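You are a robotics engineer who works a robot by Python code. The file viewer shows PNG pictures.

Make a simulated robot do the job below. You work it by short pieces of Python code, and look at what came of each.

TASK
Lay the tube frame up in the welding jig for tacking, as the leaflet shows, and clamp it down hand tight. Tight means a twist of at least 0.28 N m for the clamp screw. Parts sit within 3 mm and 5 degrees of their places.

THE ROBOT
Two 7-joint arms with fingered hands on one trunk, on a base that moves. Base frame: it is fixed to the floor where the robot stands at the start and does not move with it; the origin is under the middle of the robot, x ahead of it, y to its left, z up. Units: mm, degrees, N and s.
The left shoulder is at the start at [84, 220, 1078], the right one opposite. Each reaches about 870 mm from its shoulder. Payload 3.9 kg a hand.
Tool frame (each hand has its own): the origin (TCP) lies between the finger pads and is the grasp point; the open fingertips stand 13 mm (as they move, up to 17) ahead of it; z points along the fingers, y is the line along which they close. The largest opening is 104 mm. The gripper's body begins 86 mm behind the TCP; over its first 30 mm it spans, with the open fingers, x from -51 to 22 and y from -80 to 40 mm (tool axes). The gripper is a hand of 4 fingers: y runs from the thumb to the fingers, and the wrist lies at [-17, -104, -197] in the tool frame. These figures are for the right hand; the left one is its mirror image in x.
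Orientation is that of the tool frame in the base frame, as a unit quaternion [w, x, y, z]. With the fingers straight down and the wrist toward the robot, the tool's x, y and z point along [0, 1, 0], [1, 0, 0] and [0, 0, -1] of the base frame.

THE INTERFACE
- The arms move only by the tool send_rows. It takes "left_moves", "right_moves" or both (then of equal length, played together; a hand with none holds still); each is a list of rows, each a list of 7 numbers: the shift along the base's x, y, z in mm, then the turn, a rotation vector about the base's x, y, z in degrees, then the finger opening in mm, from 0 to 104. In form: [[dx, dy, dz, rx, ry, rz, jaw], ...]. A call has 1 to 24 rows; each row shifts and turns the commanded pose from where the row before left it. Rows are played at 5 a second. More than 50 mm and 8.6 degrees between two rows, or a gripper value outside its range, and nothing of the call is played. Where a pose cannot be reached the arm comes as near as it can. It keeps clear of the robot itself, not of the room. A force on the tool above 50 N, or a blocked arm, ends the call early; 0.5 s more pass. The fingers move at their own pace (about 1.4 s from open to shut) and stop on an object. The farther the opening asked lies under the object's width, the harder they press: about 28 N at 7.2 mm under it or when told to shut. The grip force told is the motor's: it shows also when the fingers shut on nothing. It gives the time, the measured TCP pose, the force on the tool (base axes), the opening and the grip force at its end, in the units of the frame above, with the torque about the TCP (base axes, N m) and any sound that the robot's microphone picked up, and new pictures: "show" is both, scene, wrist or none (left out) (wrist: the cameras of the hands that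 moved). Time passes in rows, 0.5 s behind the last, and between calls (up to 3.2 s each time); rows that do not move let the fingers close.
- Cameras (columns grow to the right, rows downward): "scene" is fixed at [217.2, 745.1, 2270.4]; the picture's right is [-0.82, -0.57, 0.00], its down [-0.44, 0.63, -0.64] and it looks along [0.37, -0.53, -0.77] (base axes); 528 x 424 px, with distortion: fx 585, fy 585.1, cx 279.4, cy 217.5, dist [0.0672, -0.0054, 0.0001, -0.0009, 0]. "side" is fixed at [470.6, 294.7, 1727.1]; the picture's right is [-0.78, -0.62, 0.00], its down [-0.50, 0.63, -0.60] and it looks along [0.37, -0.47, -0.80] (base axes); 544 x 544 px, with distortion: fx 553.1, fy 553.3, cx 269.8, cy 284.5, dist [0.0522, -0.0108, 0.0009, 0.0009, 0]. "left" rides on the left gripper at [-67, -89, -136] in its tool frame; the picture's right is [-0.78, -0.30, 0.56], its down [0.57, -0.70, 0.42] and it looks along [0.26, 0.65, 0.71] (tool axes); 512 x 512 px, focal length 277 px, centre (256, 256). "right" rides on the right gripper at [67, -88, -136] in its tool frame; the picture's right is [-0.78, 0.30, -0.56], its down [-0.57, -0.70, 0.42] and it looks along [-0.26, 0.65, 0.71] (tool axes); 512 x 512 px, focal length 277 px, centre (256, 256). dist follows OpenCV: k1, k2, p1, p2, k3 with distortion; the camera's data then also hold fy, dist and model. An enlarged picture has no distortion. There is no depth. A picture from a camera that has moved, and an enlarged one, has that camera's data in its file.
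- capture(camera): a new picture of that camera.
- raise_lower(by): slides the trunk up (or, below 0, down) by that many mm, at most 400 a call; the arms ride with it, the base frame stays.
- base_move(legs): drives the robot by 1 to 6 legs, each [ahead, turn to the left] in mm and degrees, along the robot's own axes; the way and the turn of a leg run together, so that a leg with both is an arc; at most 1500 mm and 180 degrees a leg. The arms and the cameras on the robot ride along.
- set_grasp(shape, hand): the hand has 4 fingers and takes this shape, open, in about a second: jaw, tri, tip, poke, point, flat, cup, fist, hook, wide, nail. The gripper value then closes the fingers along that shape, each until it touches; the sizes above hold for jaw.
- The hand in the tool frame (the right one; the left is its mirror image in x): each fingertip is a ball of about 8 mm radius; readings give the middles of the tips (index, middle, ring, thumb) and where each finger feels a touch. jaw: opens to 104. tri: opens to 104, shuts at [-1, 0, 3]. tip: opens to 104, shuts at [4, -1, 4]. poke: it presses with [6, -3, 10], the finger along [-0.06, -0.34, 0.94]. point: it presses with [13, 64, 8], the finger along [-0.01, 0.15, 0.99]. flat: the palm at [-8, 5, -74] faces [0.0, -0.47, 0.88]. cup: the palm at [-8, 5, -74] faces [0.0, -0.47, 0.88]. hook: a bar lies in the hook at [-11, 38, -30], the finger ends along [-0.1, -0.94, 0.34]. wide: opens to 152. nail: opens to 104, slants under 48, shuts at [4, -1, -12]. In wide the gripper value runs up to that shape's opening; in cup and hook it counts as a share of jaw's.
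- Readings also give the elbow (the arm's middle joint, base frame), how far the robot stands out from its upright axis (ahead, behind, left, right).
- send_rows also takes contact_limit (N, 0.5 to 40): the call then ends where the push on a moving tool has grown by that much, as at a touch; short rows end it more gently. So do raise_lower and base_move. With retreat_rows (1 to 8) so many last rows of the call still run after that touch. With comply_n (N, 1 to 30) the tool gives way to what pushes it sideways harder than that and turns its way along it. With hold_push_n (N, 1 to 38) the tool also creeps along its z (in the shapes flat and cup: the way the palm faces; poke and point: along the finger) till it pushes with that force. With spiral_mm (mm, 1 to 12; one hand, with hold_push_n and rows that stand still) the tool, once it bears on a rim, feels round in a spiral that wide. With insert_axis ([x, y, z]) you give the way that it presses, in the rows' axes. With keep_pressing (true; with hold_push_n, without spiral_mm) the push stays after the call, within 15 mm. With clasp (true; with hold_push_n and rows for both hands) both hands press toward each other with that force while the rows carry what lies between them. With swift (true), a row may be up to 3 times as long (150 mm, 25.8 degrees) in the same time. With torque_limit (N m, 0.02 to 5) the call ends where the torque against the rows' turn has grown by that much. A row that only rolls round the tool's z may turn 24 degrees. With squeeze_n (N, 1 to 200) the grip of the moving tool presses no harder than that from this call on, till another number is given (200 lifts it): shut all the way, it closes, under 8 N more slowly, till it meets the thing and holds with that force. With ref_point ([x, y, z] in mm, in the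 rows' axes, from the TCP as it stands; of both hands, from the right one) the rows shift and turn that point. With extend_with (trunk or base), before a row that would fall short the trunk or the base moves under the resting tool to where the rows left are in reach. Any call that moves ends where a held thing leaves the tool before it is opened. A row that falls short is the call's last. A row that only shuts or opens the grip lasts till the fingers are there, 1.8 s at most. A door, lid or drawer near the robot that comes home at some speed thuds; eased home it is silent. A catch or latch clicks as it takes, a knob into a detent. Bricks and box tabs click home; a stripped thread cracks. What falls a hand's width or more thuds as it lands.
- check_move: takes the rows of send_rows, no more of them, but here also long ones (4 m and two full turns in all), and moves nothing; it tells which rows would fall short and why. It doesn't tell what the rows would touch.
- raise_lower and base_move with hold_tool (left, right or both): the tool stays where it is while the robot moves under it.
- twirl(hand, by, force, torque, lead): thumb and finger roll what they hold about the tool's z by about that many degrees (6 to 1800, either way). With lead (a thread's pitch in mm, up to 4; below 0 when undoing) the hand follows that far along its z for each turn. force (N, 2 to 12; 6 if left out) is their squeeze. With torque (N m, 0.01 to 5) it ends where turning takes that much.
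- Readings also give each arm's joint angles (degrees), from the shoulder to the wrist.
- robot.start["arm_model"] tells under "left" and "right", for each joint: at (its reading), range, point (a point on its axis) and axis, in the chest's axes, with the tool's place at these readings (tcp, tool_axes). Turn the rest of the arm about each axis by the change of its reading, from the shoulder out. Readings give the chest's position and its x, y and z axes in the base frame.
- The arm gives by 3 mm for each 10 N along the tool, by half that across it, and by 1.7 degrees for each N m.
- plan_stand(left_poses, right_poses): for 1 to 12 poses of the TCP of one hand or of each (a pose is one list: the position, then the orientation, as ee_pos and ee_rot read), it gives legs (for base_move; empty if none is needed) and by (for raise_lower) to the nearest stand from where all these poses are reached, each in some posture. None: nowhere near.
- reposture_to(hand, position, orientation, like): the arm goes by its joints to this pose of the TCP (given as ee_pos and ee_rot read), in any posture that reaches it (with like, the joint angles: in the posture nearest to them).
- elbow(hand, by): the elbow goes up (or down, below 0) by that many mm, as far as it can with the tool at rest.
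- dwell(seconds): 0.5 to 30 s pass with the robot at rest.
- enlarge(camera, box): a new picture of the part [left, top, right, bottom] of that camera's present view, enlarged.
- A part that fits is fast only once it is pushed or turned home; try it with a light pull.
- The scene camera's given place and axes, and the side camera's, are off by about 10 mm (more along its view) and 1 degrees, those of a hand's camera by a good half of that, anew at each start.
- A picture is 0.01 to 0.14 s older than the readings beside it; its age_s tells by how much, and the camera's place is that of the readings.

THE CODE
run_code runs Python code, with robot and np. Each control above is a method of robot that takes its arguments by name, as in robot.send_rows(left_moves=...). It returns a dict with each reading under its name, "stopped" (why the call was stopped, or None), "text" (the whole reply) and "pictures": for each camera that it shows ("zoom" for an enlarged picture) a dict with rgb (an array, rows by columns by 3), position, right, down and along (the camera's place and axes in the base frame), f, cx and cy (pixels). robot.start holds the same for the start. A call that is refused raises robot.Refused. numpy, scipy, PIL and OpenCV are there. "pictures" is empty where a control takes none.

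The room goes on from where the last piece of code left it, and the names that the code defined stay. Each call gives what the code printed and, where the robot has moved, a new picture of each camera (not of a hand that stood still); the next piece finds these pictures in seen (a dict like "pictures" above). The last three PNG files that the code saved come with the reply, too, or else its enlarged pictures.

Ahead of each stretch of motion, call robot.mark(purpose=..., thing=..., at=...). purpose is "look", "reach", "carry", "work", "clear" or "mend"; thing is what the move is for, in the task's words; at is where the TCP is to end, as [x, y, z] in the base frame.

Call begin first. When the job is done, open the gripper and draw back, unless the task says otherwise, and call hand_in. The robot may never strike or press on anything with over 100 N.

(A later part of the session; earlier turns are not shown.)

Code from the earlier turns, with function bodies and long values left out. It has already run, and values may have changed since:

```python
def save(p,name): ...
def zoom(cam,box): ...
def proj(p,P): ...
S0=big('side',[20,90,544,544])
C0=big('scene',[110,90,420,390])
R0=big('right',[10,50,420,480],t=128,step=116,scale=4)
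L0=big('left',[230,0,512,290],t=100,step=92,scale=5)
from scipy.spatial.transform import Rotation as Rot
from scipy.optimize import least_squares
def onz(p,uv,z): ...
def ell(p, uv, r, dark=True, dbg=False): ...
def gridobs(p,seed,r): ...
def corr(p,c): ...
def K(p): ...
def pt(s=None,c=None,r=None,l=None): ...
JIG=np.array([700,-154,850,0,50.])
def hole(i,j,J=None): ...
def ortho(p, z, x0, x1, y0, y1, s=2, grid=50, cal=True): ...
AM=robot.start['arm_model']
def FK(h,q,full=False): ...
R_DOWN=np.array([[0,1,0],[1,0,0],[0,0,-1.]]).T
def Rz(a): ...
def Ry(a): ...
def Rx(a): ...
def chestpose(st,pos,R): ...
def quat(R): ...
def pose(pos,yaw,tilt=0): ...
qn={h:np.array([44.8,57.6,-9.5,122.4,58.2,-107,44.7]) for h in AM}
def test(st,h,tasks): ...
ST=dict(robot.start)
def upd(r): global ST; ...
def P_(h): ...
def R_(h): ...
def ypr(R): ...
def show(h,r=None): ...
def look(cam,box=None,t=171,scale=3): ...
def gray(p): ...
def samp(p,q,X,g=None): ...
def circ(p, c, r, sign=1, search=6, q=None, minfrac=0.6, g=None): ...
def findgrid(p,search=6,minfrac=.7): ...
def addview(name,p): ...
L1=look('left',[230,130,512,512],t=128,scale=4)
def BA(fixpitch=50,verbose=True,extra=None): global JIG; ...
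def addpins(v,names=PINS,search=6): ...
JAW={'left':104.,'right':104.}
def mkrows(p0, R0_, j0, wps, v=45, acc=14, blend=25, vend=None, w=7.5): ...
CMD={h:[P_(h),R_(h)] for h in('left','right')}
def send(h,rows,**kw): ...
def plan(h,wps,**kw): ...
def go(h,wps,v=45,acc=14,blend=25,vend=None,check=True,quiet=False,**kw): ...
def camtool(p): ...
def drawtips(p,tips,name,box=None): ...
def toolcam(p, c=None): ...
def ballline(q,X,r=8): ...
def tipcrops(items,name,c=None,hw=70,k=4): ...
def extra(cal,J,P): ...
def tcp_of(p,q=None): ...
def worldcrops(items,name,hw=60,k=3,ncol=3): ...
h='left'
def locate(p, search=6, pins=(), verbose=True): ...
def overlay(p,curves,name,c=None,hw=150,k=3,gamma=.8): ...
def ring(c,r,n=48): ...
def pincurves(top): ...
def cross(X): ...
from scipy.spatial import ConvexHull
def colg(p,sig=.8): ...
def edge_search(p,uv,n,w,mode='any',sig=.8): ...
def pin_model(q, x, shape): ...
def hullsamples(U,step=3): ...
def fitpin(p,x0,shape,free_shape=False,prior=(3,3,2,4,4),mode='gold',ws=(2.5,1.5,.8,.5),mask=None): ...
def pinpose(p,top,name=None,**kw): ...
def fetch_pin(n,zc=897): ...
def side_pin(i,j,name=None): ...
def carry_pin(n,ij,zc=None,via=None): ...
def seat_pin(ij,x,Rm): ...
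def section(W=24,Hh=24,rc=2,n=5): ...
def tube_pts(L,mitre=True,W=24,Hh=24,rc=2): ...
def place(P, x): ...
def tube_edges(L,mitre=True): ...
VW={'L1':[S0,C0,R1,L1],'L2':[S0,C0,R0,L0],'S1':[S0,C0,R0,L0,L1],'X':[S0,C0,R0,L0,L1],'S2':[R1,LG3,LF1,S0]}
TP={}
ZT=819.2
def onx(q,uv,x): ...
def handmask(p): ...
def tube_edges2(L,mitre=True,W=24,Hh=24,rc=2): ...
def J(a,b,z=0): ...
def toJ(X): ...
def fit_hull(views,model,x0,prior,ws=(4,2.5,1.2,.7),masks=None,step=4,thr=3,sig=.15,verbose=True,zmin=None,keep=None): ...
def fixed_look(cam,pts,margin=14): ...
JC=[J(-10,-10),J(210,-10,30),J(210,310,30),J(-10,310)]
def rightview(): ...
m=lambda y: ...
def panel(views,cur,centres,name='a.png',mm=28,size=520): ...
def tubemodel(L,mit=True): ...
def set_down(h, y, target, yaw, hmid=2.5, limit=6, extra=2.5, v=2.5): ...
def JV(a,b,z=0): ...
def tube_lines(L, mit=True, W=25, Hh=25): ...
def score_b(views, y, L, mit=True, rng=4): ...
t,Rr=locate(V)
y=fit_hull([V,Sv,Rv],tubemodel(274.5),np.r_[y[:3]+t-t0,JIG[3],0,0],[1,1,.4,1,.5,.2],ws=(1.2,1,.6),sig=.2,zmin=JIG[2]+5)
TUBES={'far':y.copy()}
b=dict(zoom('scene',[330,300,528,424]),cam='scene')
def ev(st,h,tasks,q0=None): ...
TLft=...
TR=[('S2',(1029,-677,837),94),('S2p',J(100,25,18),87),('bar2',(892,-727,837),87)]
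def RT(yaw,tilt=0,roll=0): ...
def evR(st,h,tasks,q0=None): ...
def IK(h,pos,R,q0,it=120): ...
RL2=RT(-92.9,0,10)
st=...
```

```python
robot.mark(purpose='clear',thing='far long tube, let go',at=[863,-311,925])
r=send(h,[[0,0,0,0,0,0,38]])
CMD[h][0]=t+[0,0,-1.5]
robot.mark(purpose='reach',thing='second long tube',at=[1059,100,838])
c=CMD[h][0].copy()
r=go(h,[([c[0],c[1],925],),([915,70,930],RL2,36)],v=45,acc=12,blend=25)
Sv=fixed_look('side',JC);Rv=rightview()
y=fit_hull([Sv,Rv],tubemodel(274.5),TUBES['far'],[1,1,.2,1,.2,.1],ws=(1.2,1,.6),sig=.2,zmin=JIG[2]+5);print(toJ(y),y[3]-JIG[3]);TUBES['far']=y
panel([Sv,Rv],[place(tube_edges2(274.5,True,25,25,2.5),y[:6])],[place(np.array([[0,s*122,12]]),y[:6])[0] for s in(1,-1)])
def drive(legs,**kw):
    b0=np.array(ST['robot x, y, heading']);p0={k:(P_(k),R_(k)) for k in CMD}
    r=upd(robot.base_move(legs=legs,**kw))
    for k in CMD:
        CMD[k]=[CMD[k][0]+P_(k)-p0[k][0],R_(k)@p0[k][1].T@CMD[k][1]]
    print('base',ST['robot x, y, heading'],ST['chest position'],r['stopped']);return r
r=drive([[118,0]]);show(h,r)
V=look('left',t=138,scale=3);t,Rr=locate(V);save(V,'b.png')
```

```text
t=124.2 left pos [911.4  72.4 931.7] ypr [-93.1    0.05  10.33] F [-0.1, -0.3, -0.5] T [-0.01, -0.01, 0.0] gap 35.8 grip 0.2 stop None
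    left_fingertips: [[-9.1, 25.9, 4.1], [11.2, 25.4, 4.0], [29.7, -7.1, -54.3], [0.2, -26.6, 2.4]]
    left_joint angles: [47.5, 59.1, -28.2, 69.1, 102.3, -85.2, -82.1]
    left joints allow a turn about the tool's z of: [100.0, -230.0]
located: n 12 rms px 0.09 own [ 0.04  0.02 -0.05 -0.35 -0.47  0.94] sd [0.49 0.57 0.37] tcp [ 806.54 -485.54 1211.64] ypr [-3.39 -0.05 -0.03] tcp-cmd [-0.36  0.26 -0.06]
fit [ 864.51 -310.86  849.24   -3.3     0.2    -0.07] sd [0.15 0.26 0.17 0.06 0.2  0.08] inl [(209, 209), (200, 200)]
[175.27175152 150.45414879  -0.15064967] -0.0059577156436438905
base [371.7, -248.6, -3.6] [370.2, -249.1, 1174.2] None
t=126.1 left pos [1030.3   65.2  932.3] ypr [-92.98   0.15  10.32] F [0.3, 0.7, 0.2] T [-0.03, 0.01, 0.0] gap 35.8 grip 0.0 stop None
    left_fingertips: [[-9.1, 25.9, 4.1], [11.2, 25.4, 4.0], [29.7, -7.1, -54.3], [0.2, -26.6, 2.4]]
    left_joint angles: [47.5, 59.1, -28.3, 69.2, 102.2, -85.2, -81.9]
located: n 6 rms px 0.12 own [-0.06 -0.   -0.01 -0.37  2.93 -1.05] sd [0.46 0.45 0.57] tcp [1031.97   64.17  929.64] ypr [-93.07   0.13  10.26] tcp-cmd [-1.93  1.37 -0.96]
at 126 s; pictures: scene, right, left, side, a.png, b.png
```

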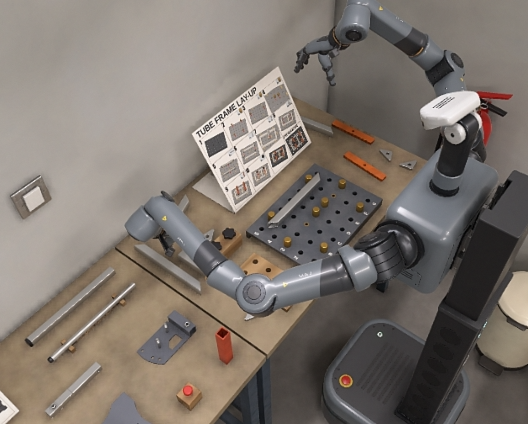

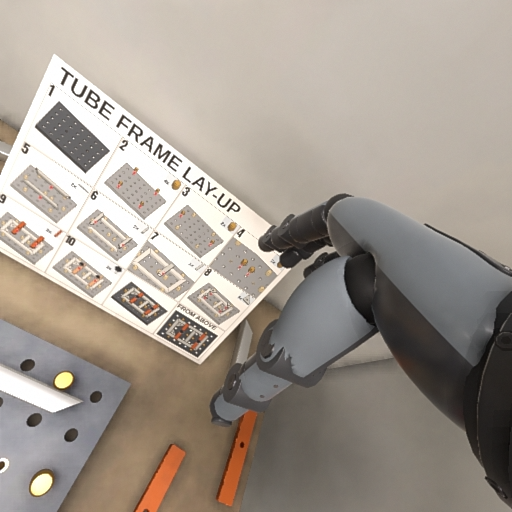

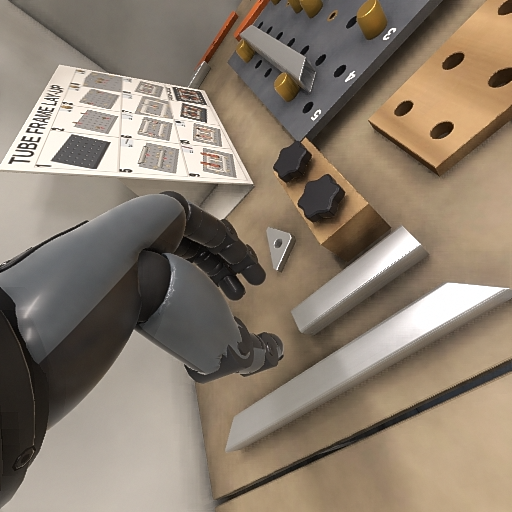

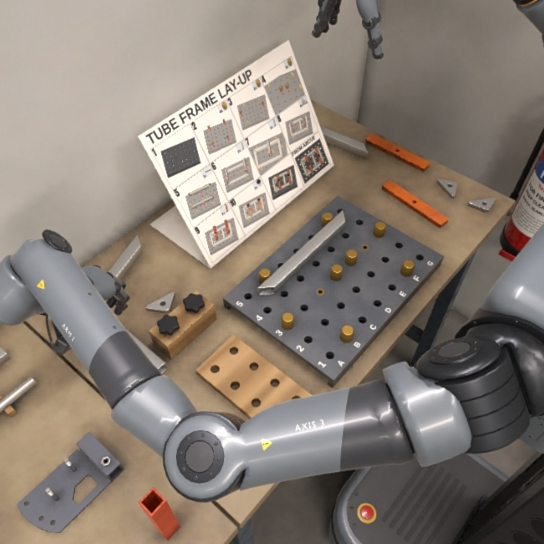

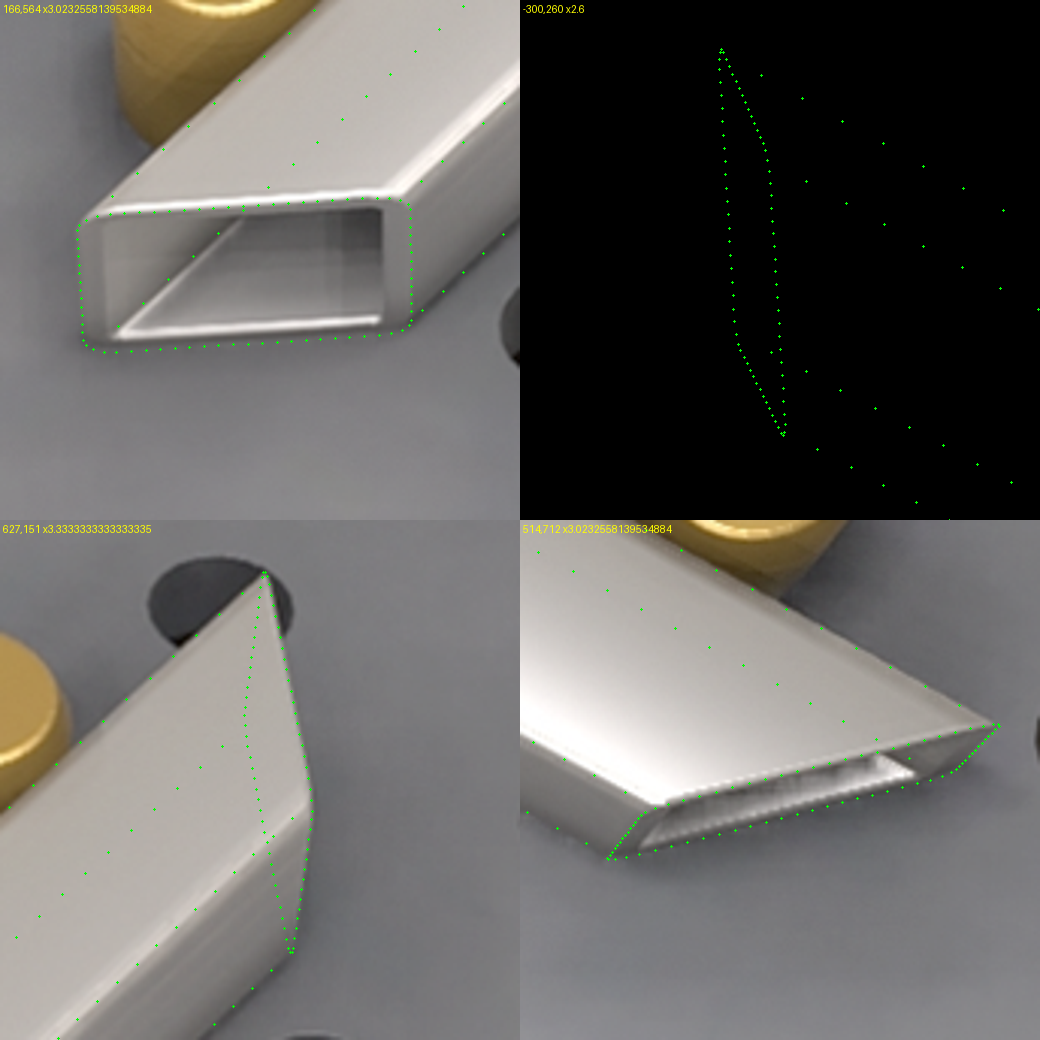

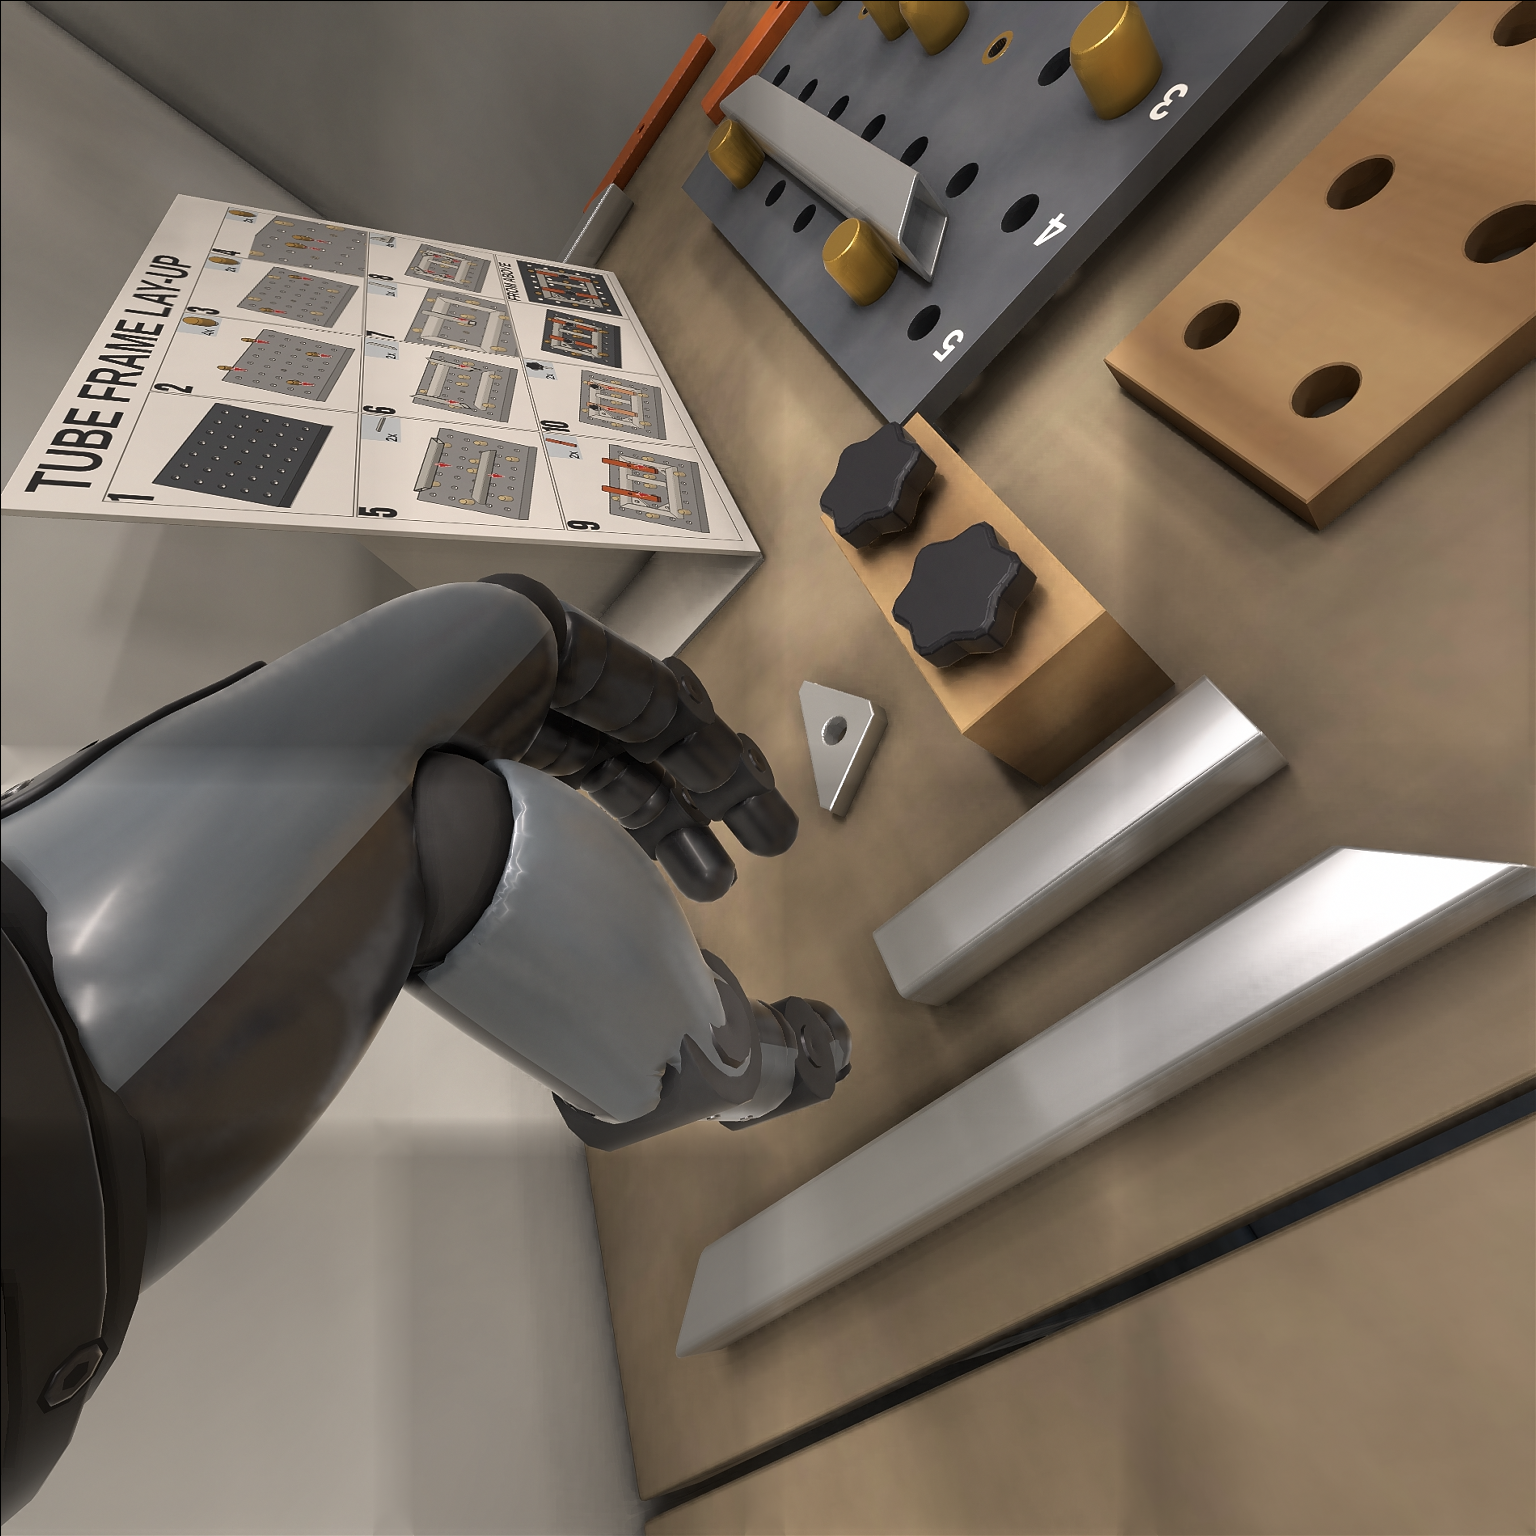

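```python
VB=V;CMD[h][0]=t.copy()
def flat(L,mit=True): return lambda y:place(tube_pts(L,mit,25,25,2.5),y[:4])
for n,L,mit in[('L2',274.5,True),('X',124,False)]:
    x0=np.r_[TP[n][:2],ZT,TP[n][3]]
    a=fit_hull([VB],flat(L,mit),x0,[2,2,.2,1],ws=(2,1.5,1,.6),sig=.2,zmin=ZT+5)
    b_=fit_hull([S0,C0,R0,L0],flat(L,mit),x0,[2,2,.2,1],ws=(2,1.5,1,.6),sig=.2,zmin=ZT+5);TP[n]=b_
    if n=='L2': yL=a
m=lambda y:place(tube_pts(y[4],False,25,25,2.5),y[:4]);fit_hull([VB,S0,C0,R0,L0,L1],m,np.r_[TP['X'],124],[2,2,.2,1,1],ws=(1.5,1,.6),sig=.2,zmin=ZT+5)
for n in('S1','S2'):
    m=lambda y:place(tube_pts(y[4],True,25,25,2.5),y[:4]);TP[n]=fit_hull(VW[n],m,np.r_[TP[n][:2],ZT,TP[n][3],174.5],[2,2,.2,1,1],ws=(2,1.5,1,.6),sig=.2,zmin=ZT+5)
g=place(np.array([[2.3,-8,19]]),yL)[0];print(g)
RL2=RT(yL[3]-180,0,10)
rows=plan(h,[(g+[0,0,40],RL2,35),(g,)],v=24,vend=5)
print(robot.check_move(left_moves=rows)['text'])
def longrows(h,wps):
    rows=[];p,R=CMD[h]
    for pos,R2 in wps:
        rows.append([float(v) for v in list(np.array(pos)-p)+list(np.degrees(Rot.from_matrix(R2@R.T).as_rotvec()))+[JAW[h]]]);p,R=np.array(pos),R2
    return rows
RLp=RT(-3.3,0,10)
print(robot.check_move(left_moves=longrows(h,[(g,RL2),(g+[0,0,95],RL2),(J(32,158,60),RLp),(J(25,158,19),RLp)]))['text'])
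```

```text
fit [1052.98  100.3   819.16   88.34] sd [0.17 0.24 0.2  0.11] inl [(140, 147)]
fit [1051.37   98.15  819.2    87.09] sd [0.75 0.11 0.19 0.06] inl [(56, 98), (19, 90), (19, 79), (29, 65)]
fit [990.12  46.81 819.2   87.14] sd [0.15 0.47 0.2  0.37] inl [(44, 88)]
fit [990.12  46.81 819.2   87.14] sd [0.35 0.16 0.19 0.15] inl [(36, 88), (5, 72), (8, 57), (21, 45)]
fit [990.12  46.81 819.2   87.14 124.  ] sd [0.2  0.13 0.19 0.13 0.38] inl [(44, 88), (36, 88), (5, 72), (8, 57), (21, 45), (9, 66)]
fit [1160.5   -66.65  817.69   14.01  174.17] sd [0.17 0.15 0.1  0.06 0.28] inl [(145, 145), (91, 92), (71, 74), (80, 109), (36, 80)]
fit [1025.9  -675.41  818.58   93.07  173.62] sd [0.42 0.38 0.13 0.28 0.64] inl [(0, 17), (112, 119), (93, 95), (89, 105)]
[1061.04724121  102.36799032  838.15688761]
every row is in reach
left fingertips at the last pose, as now bent (base frame): [[1051.0, 78.0, 834.0], [1070.0, 77.0, 838.0], [1080.0, 110.0, 899.0], [1061.0, 130.0, 837.0]]
every row is in reach
left fingertips at the last pose, as now bent (base frame): [[738.0, -318.0, 865.0], [740.0, -299.0, 868.0], [707.0, -288.0, 930.0], [686.0, -306.0, 867.0]]
at 126 s; pictures: scene, side
```

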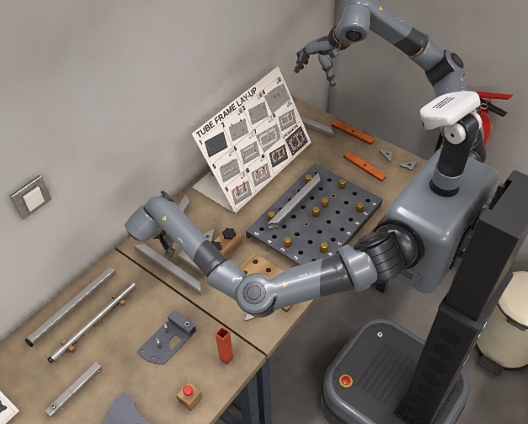

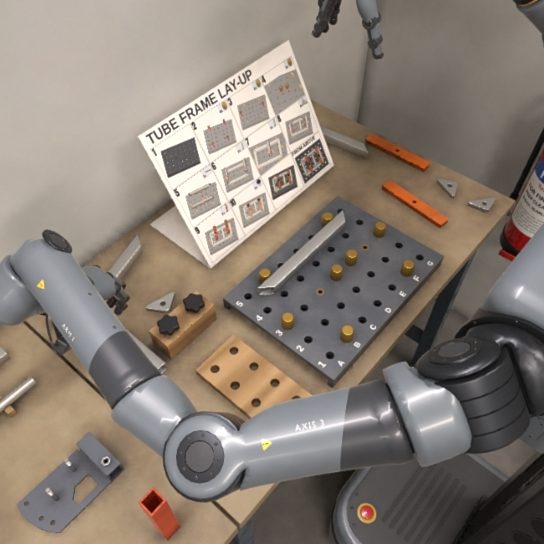

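```python
def fit_hull(views,model,x0,prior,ws=(4,2.5,1.2,.7),masks=None,step=4,thr=3,sig=.2,verbose=True,zmin=None,keep=None,mode='any'):
    x0=np.array(x0,float);x=x0.copy();prior=np.array(prior,float);qs=[K(p) for p in views]
    if masks is None: masks=[handmask(p) if 'tcp' in p else None for p in views]
    for w in ws:
        D=[]
        for i,(p,q) in enumerate(zip(views,qs)):
            P=model(x)
            if ((P-q['position'])@q['along']).min()<10: continue
            U=proj(q,P);vi=ConvexHull(U).vertices;v=U[vi];e=np.roll(v,-1,0)-v;l=np.linalg.norm(e,axis=1);S=np.r_[0,np.cumsum(l)]
            s=np.arange(0,S[-1],step);k=np.searchsorted(S,s,'right')-1;fr=((s-S[k])/l[k])[:,None];i0=vi[k];i1=np.roll(vi,-1)[k]
            X=P[i0]*(1-fr)+P[i1]*fr;uv=proj(q,X);t_=e[k]/l[k,None];n=np.c_[t_[:,1],-t_[:,0]]
            pxmm=q['f']/((X-q['position'])@q['along'])
            Hh,Ww=p['rgb'].shape[:2];ok=(uv[:,0]>8)&(uv[:,1]>8)&(uv[:,0]<Ww-8)&(uv[:,1]<Hh-8)
            if masks[i] is not None: ok&=masks[i](uv)
            if zmin is not None: ok&=X[:,2]>zmin
            if keep is not None: ok&=keep(X)
            if ok.sum()<5: continue
            ii=np.where(ok)[0]
            o,m=edge_search(p,uv[ii],n[ii],max(2.5,w*np.median(pxmm[ii])),mode);o=o[m>thr];ii=ii[m>thr]
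            D.append((q,uv[ii]+n[ii]*o[:,None],n[ii],pxmm[ii],i0[ii],i1[ii],fr[ii]))
        def g(y):
            P=model(y);return [((proj(q,P[a]*(1-fr)+P[b]*fr)-E)*N).sum(1)/s/sig for q,E,N,s,a,b,fr in D]
        sc=max(1,w*1.5)
        def f(d):
            y=x0+d;a=np.concatenate(g(y));return np.r_[np.sign(a)*sc*np.sqrt(np.log1p((a/sc)**2))*.4,d/prior]
        s=least_squares(f,x-x0+1e-3,diff_step=None);x=x0+s.x
    sd=np.sqrt(np.diag(np.linalg.inv(s.jac.T@s.jac)))
    if verbose: print('fit',x.round(2),'sd',sd.round(2),'inl',[(int((np.abs(a)<2).sum()),len(a)) for a in g(x)])
    return x
for n,L,mit,vs in[('L2',274.5,True,[VB,S0,C0,R0,L0]),('X',124,False,[VB,S0,C0,R0,L0,L1]),('S1',174.5,True,VW['S1']),('S2',174.5,True,VW['S2'])]:
    m=lambda y:place(tube_pts(y[4],mit,25,25,2.5),y[:4]);print(n)
    TP[n]=fit_hull(vs,m,np.r_[TP[n][:2],ZT,TP[n][3],L],[2,2,.5,1,1],ws=(2,1.5,1,.6),zmin=ZT+5)
    if n in('L2','X'): 
        a=fit_hull([VB],flat(L,mit),TP[n][:4],[2,2,.2,1],ws=(2,1.5,1,.6),zmin=ZT+5)
        if n=='L2':yL=a
y=fit_hull([Sv,Rv],tubemodel(274.5),TUBES['far'],[1,1,.2,1,.2,.1],ws=(1.2,1,.6),zmin=JIG[2]+5);print(toJ(y),y[3]-JIG[3]);TUBES['far']=y
panel([VB,S0],[place(tube_edges2(274.5,True,25,25,2.5),yL)],[place(np.array([[0,s*122,12]]),yL)[0] for s in(1,-1)])
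```

```text
L2
fit [1050.43   98.51  817.37   86.7   274.03] sd [0.09 0.03 0.09 0.02 0.18] inl [(262, 266), (196, 196), (124, 127), (47, 105), (99, 100)]
fit [1050.52   98.31  817.12   86.69] sd [0.14 0.07 0.18 0.03] inl [(263, 272)]
X
fit [990.22  46.82 817.31  86.75 123.82] sd [0.07 0.03 0.08 0.05 0.13] inl [(159, 159), (114, 115), (63, 70), (56, 63), (76, 78), (67, 68)]
fit [990.19  46.62 817.19  86.74] sd [0.09 0.11 0.17 0.09] inl [(159, 159)]
S1
fit [1160.91  -66.79  817.23   13.89  174.17] sd [0.1  0.11 0.1  0.05 0.22] inl [(143, 144), (91, 92), (72, 74), (85, 108), (37, 81)]
S2
fit [1027.71 -676.86  817.66   93.34  174.03] sd [0.25 0.19 0.14 0.09 0.29] inl [(14, 17), (98, 118), (96, 98), (97, 106)]
fit [ 864.59 -310.84  849.19   -3.37    0.21   -0.06] sd [0.09 0.17 0.16 0.04 0.2  0.08] inl [(208, 209), (200, 202)]
[175.35335786 150.42535621  -0.20337055] -0.08337001614535833
at 126 s; pictures: a.png
```

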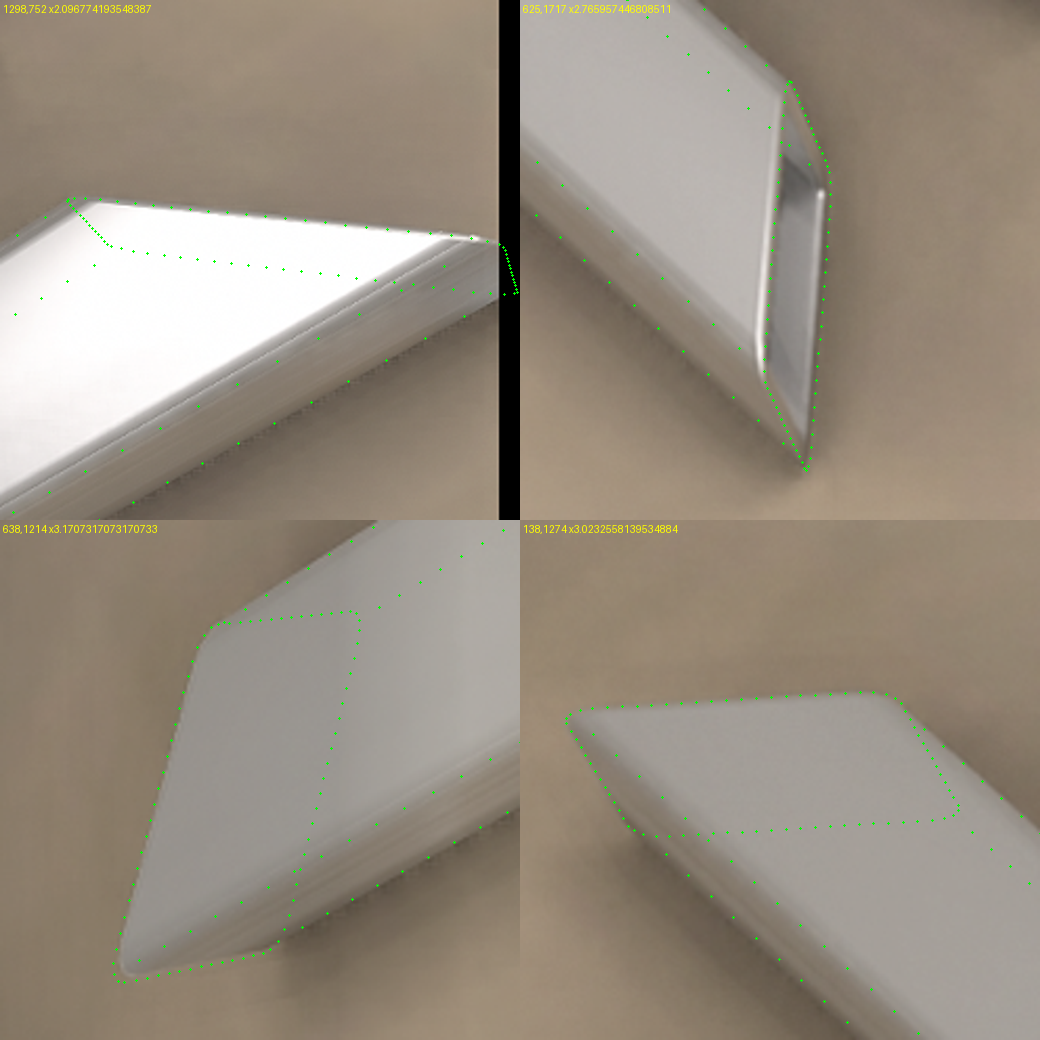

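```python
ZT=817.4
yL=TP['L2'][:4].copy()
g=place(np.array([[2.0,-8,19.5]]),yL)[0];print(g)
RL2=RT(yL[3]-180,0,10)
r=go(h,[(g+[0,0,52],RL2,35),(g+[0,0,30],)],v=22,acc=10,vend=8,blend=12,quiet=True)
V=look('left',t=138,scale=3);t,Rr=locate(V)
a=fit_hull([V],flat(274),yL,[2,2,.2,.5],ws=(2.5,1.5,1,.6),zmin=ZT+5)
g=place(np.array([[2.0,-8,19.5]]),a)[0];CMD[h][0]=t.copy();print(g-t)
r=go(h,[([g[0],g[1],g[2]+22],),(g,)],v=5,acc=5,blend=4,contact_limit=3)
if not r['stopped']:
    e=Rz(yL[3])@[-1.5,0,0]
    r=send(h,[[e[0],e[1],0,0,0,0,28],[0,0,0,0,0,0,6]],squeeze_n=26);show(h,r)
V=look('left',t=138,scale=3);t,Rr=locate(V)
y=fit_hull([V],flat(274),yL,[2,2,.2,1],ws=(2.5,1.5,1,.6),zmin=ZT+5);tube_t=Rr.T@(y[:3]-t);tube_R=Rr.T@Rz(y[3]);print(tube_t)
```

```text
[1058.52724249  100.04167791  836.87454276]
located: n 2 rms px 0.11 own [ 0.01 -0.05 -0.03 -0.89  1.08  0.29] sd [0.49 0.73 0.96] tcp [1057.85   99.55  866.92] ypr [-93.56   0.05  10.19] tcp-cmd [-0.68 -0.49  0.04]
fit [1050.25   97.62  817.06   86.7 ] sd [0.1  0.13 0.16 0.05] inl [(229, 245)]
[  0.50575433  -0.39726006 -30.36089351]
t=129.4 left pos [1058.2  100.1  837.7] ypr [-93.55   0.2   10.21] F [-0.4, 0.3, -0.9] T [-0.04, 0.01, 0.02] gap 34.7 grip 0.1 stop None
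    left_fingertips: [[-9.4, 24.5, 3.9], [11.2, 25.4, 4.0], [29.7, -7.1, -54.3], [-0.6, -26.1, 3.0]]
    left_joint angles: [57.5, 44.4, -31.5, 32.4, 95.9, -85.5, -104.9]
    left joints allow a turn about the tool's z of: [0.0, -230.0]
t=130.9 left pos [1059.   100.   838.4] ypr [-93.55   0.2   10.09] F [-0.5, 0.9, 0.0] T [0.0, 0.03, -0.02] gap 19.4 grip 26.1 stop None
    left_fingertips: [[-8.0, 17.5, 4.8], [11.1, 16.9, 2.9], [30.0, -7.8, -58.7], [0.2, -17.9, 2.1]]
    left_touch: [[-8.7, 12.3, 4.1], [10.4, 12.9, 3.1], -, [0.2, -12.7, 2.5]]
    left_joint angles: [57.0, 44.7, -31.5, 33.5, 96.0, -85.3, -104.3]
    left joints allow a turn about the tool's z of: [0.0, -230.0]
located: n 1 rms px 0.02 own [-0.03 -0.01 -0.01 -0.45  0.83  0.71] sd [0.51 0.93 1.03] tcp [1059.32   97.71  836.59] ypr [-93.54   0.05  10.11] tcp-cmd [1.05 0.06 0.04]
fit [1050.45   99.19  817.02   86.81] sd [0.09 0.15 0.12 0.05] inl [(226, 245)]
[-12.239938    -0.91227046  17.69724281]
at 131 s; pictures: scene, left, side, 1382_zoom.png, 1383_zoom.png, 1384_zoom.png
```

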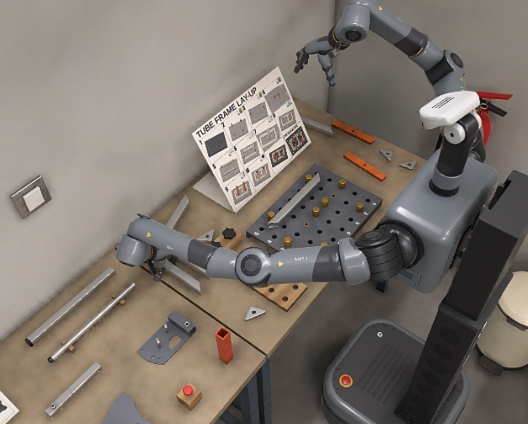

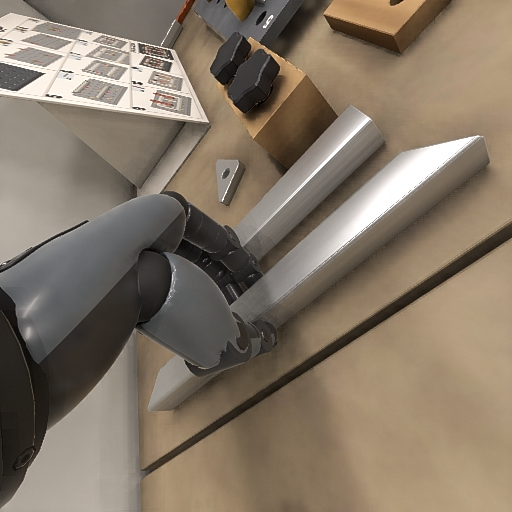

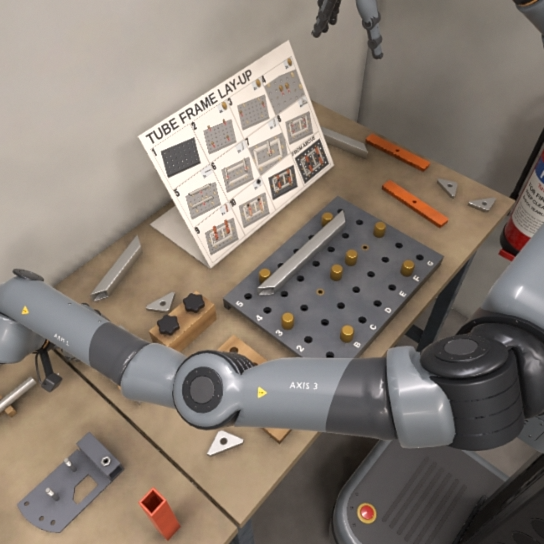

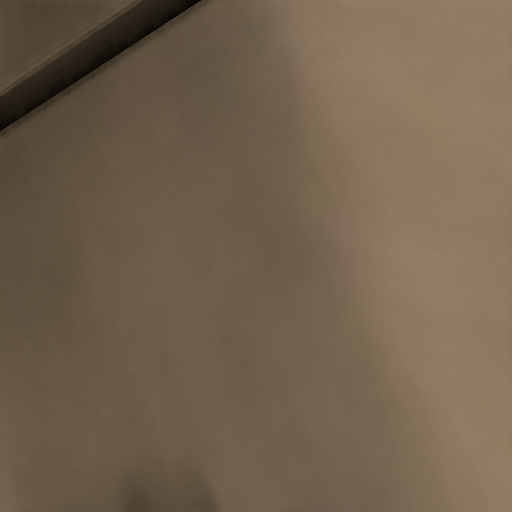

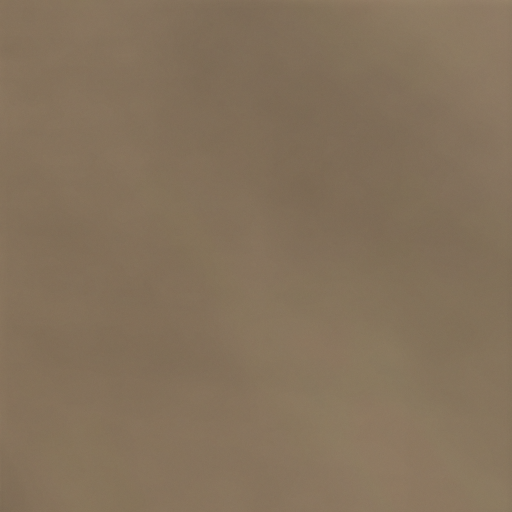

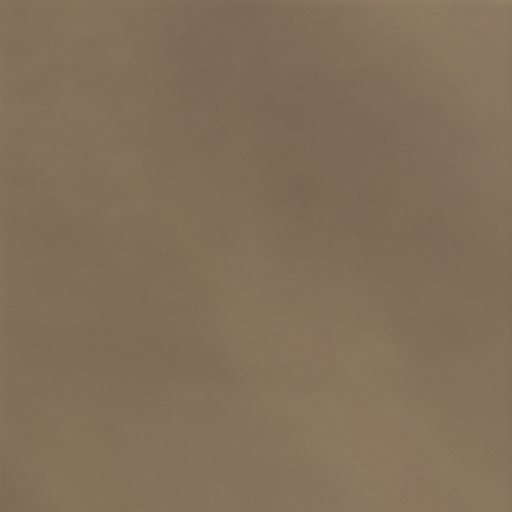

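```python
def held_goal(h,y,t,target,yaw):
    dR=Rz((yaw-y[3]+180)%360-180);return np.array(target)+dR@(t-y[:3]),dR@CMD[h][1]
CMD[h][0]=t.copy();c=t.copy()
tg,Rg=held_goal(h,y,t,J(30,150,10),JIG[3]+180)
robot.mark(purpose='carry',thing='long tube to pins B1 and F1',at=list(tg-[5,0,10]))
wps=[(c+[-8,0,90],),([tg[0],tg[1],c[2]+76],Rg),(tg,)]
rows=plan(h,wps,v=42,acc=10,vend=6,blend=22);print(len(rows))
r=go(h,wps,v=42,acc=10,vend=6,blend=22)
V=look('left',t=138,scale=3);t,Rr=locate(V);CMD[h][0]=t.copy();save(V,'b.png')
def from_hand(t,Rr):
    R=Rr@tube_R;e=Rot.from_matrix(R).as_euler('ZYX',degrees=True);return np.r_[t+Rr@tube_t,e]
Sv=fixed_look('side',JC)
y=fit_hull([V],tubemodel(274),from_hand(t,Rr),[2,2,2,1.5,1.5,1.5],ws=(3,2,1.2,.6));print(toJ(y),y[3]-JIG[3],from_hand(t,Rr))
panel([V,Sv],[place(tube_edges2(274,True,25,25,2.5),y[:6])],[place(np.array([[0,s*122,12]]),y[:6])[0] for s in(1,-1)])
```

```text
21
t=135.8 left pos [ 720.2 -291.2  879.8] ypr [-3.72  0.25 10.3 ] F [0.4, 0.0, -3.3] T [0.02, -0.01, 0.0] gap 17.8 grip 26.1 stop None
    left_fingertips: [[-8.0, 17.5, 4.8], [11.8, 17.7, 4.2], [29.9, -5.1, -64.4], [0.2, -17.9, 2.1]]
    left_touch: [[-7.6, 11.7, 3.5], [10.5, 11.7, 2.9], -, [-0.4, -13.4, 2.1]]
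    left_joint angles: [66.4, 31.4, -92.8, 137.0, 30.5, -111.8, 112.6]
    left joints allow a turn about the tool's z of: [290.0, -50.0]
located: n 10 rms px 0.08 own [-0.03 -0.04 -0.    1.38 -0.59  0.94] sd [0.16 0.12 0.06] tcp [ 721.81 -292.83  879.03] ypr [-3.61  0.09 10.27] tcp-cmd [0.81 0.37 0.07]
fit [ 721.29 -300.76  856.99  177.84    0.02   -3.83] sd [0.24 1.29 0.37 0.16 0.7  0.27] inl [(379, 395)]
[ 31.7083954  148.59443118   7.59626102] 181.1334319723412 [ 720.31338442 -301.64247553  859.43412274  176.73477749   -0.034379     -0.15563131]
at 136 s; pictures: scene, left, side, b.png, a.png
```

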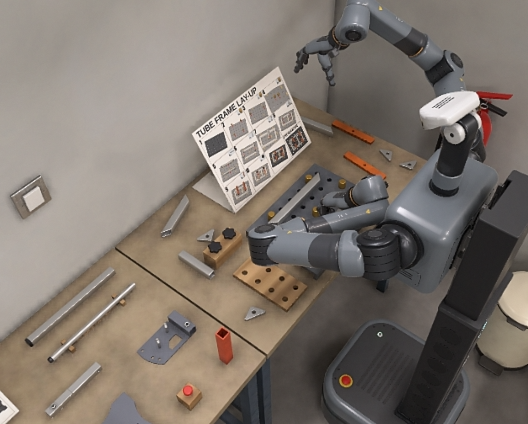

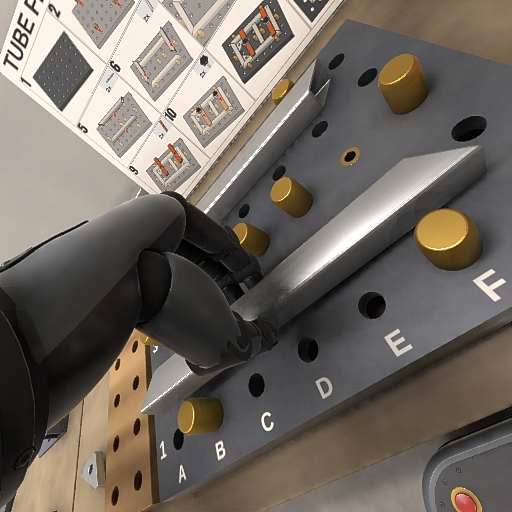

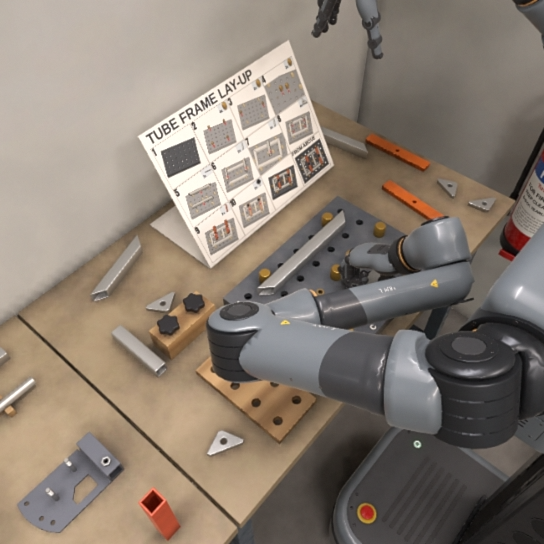

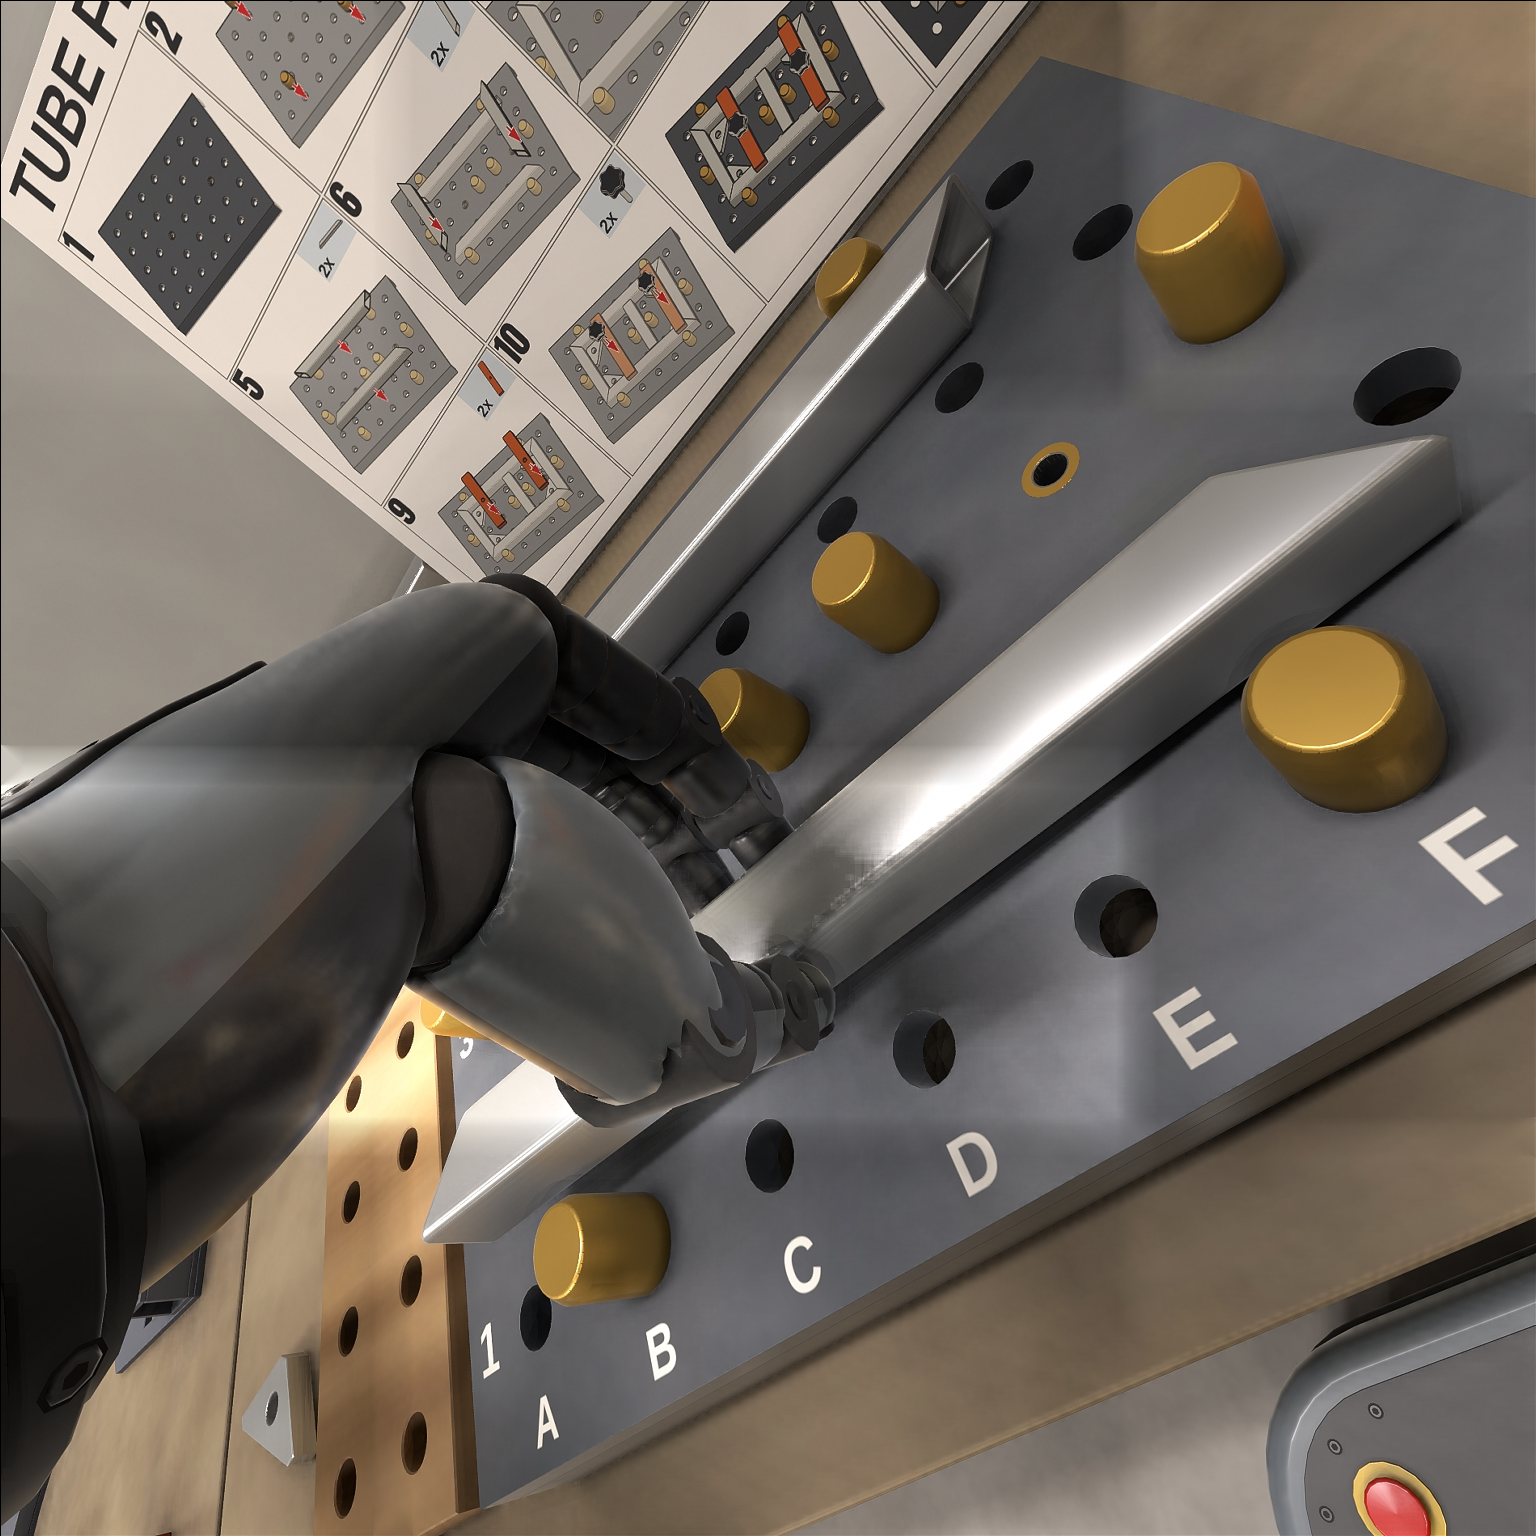

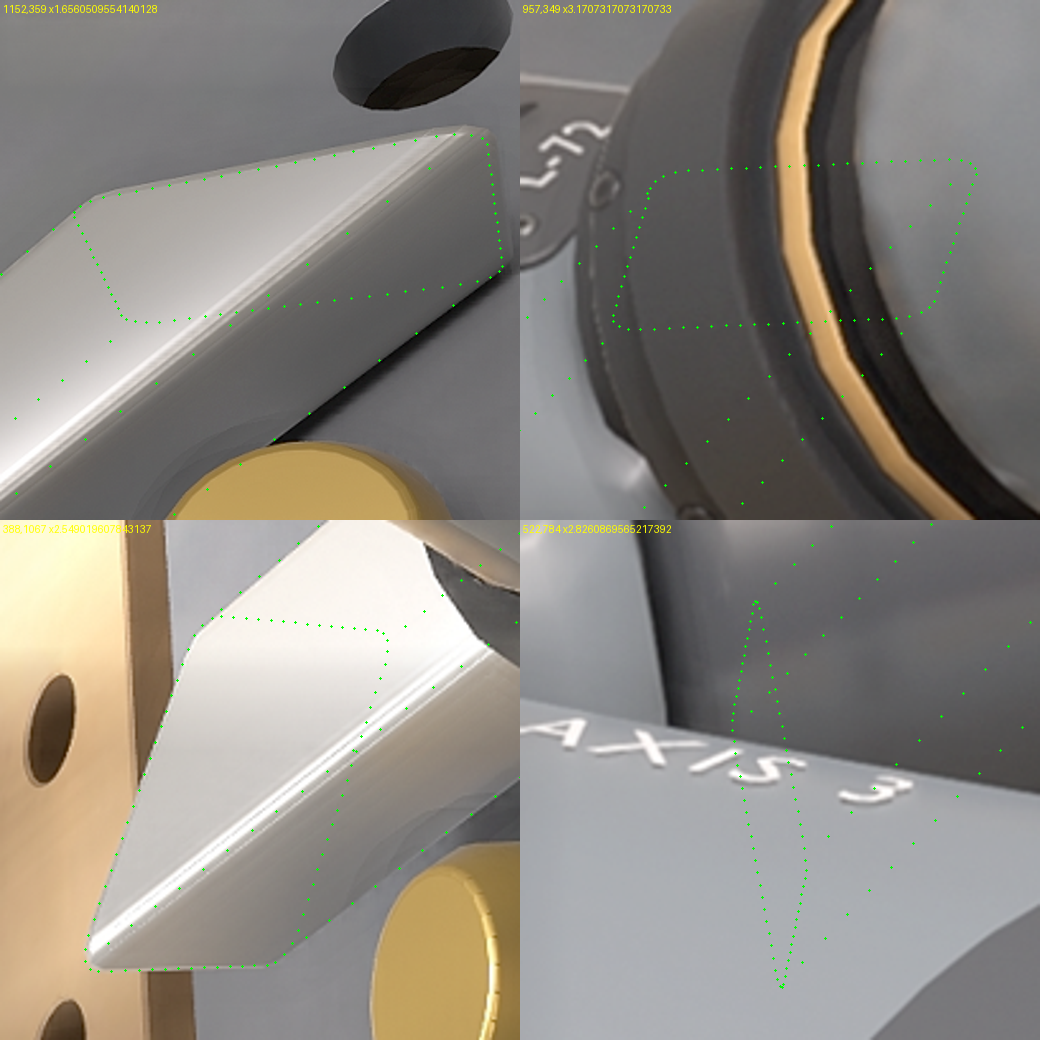

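```python
y=fit_hull([V],tubemodel(274),y[:6]+[0,-1,0,0,0,0],[2,3,2,1.5,1.5,1.5],ws=(2,1.5,1.2,.8,.6));print(toJ(y),y[3]-JIG[3])
def poseR(y): return Rz(y[3])@Ry(y[4])@Rx(y[5])
def level_goal(h,y,t,target,yaw,k=1.):
    # hand pose that puts the part flat at target
    dR=Rz(yaw)@Ry(y[4]*1.)@Rx(y[5]*(1-k))@poseR(y).T
    return np.array(target)+dR@(t-y[:3]),dR@CMD[h][1]
e,Rg=level_goal(h,y,t,J(25.2,150),JIG[3]+180,.85);print(e-t,ypr(Rg))
r=go(h,[(e+[1.2,0,5],Rg),(e+[0,0,2],),(e-[0,0,2.5],)],v=3,acc=3,blend=1.5,contact_limit=6)
V=look('left',t=138,scale=3);t,Rr=locate(V)
y=fit_hull([V],tubemodel(274),np.r_[J(25,150),JIG[3]+180,0,0],[2,2,.3,1,.5,.3],ws=(3,2,1.5,1,.6),zmin=JIG[2]+5);print(toJ(y),y[3]-JIG[3])
panel([V],[place(tube_edges2(274,True,25,25,2.5),y[:6])],[place(np.array([[0,s*122,12]]),y[:6])[0] for s in(1,-1)])
```

```text
fit [ 721.2  -301.55  857.38  177.8     1.26   -3.89] sd [0.1  0.2  0.23 0.1  0.51 0.14] inl [(446, 456)]
[ 31.66013309 149.38213422   7.98827695] 181.0903111156021
[-6.23642234  0.97156799 -8.52839765] [-4.55520666 -0.07102805  6.69260611]
t=137.2 left pos [ 715.1 -290.6  870.1] ypr [-4.62  0.11  6.81] F [0.7, 0.6, 2.6] T [0.02, -0.08, 0.01] gap 17.8 grip 25.9 stop None
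    left_fingertips: [[-8.0, 17.5, 4.8], [11.8, 17.7, 4.2], [29.9, -5.1, -64.4], [0.2, -17.9, 2.1]]
    left_touch: [[-7.7, 11.9, 4.3], [11.4, 11.4, 3.0], -, [0.5, -12.5, 1.9]]
    left_joint angles: [64.8, 33.8, -95.1, 138.7, 25.9, -108.0, 113.5]
    left joints allow a turn about the tool's z of: [290.0, -40.0]
located: n 10 rms px 0.14 own [-0.13 -0.04  0.06  0.37 -1.8  -1.21] sd [0.16 0.13 0.06] tcp [ 716.01 -291.08  870.07] ypr [-4.63  0.07  6.94] tcp-cmd [0.43 0.77 2.07]
fit [ 714.64 -300.33  849.5   176.6     0.1     0.08] sd [0.2  0.22 0.19 0.11 0.39 0.16] inl [(235, 246)]
[ 25.04283991 148.54687342   0.11284701] 179.88507371890051
at 137 s; pictures: scene, left, side, a.png
```

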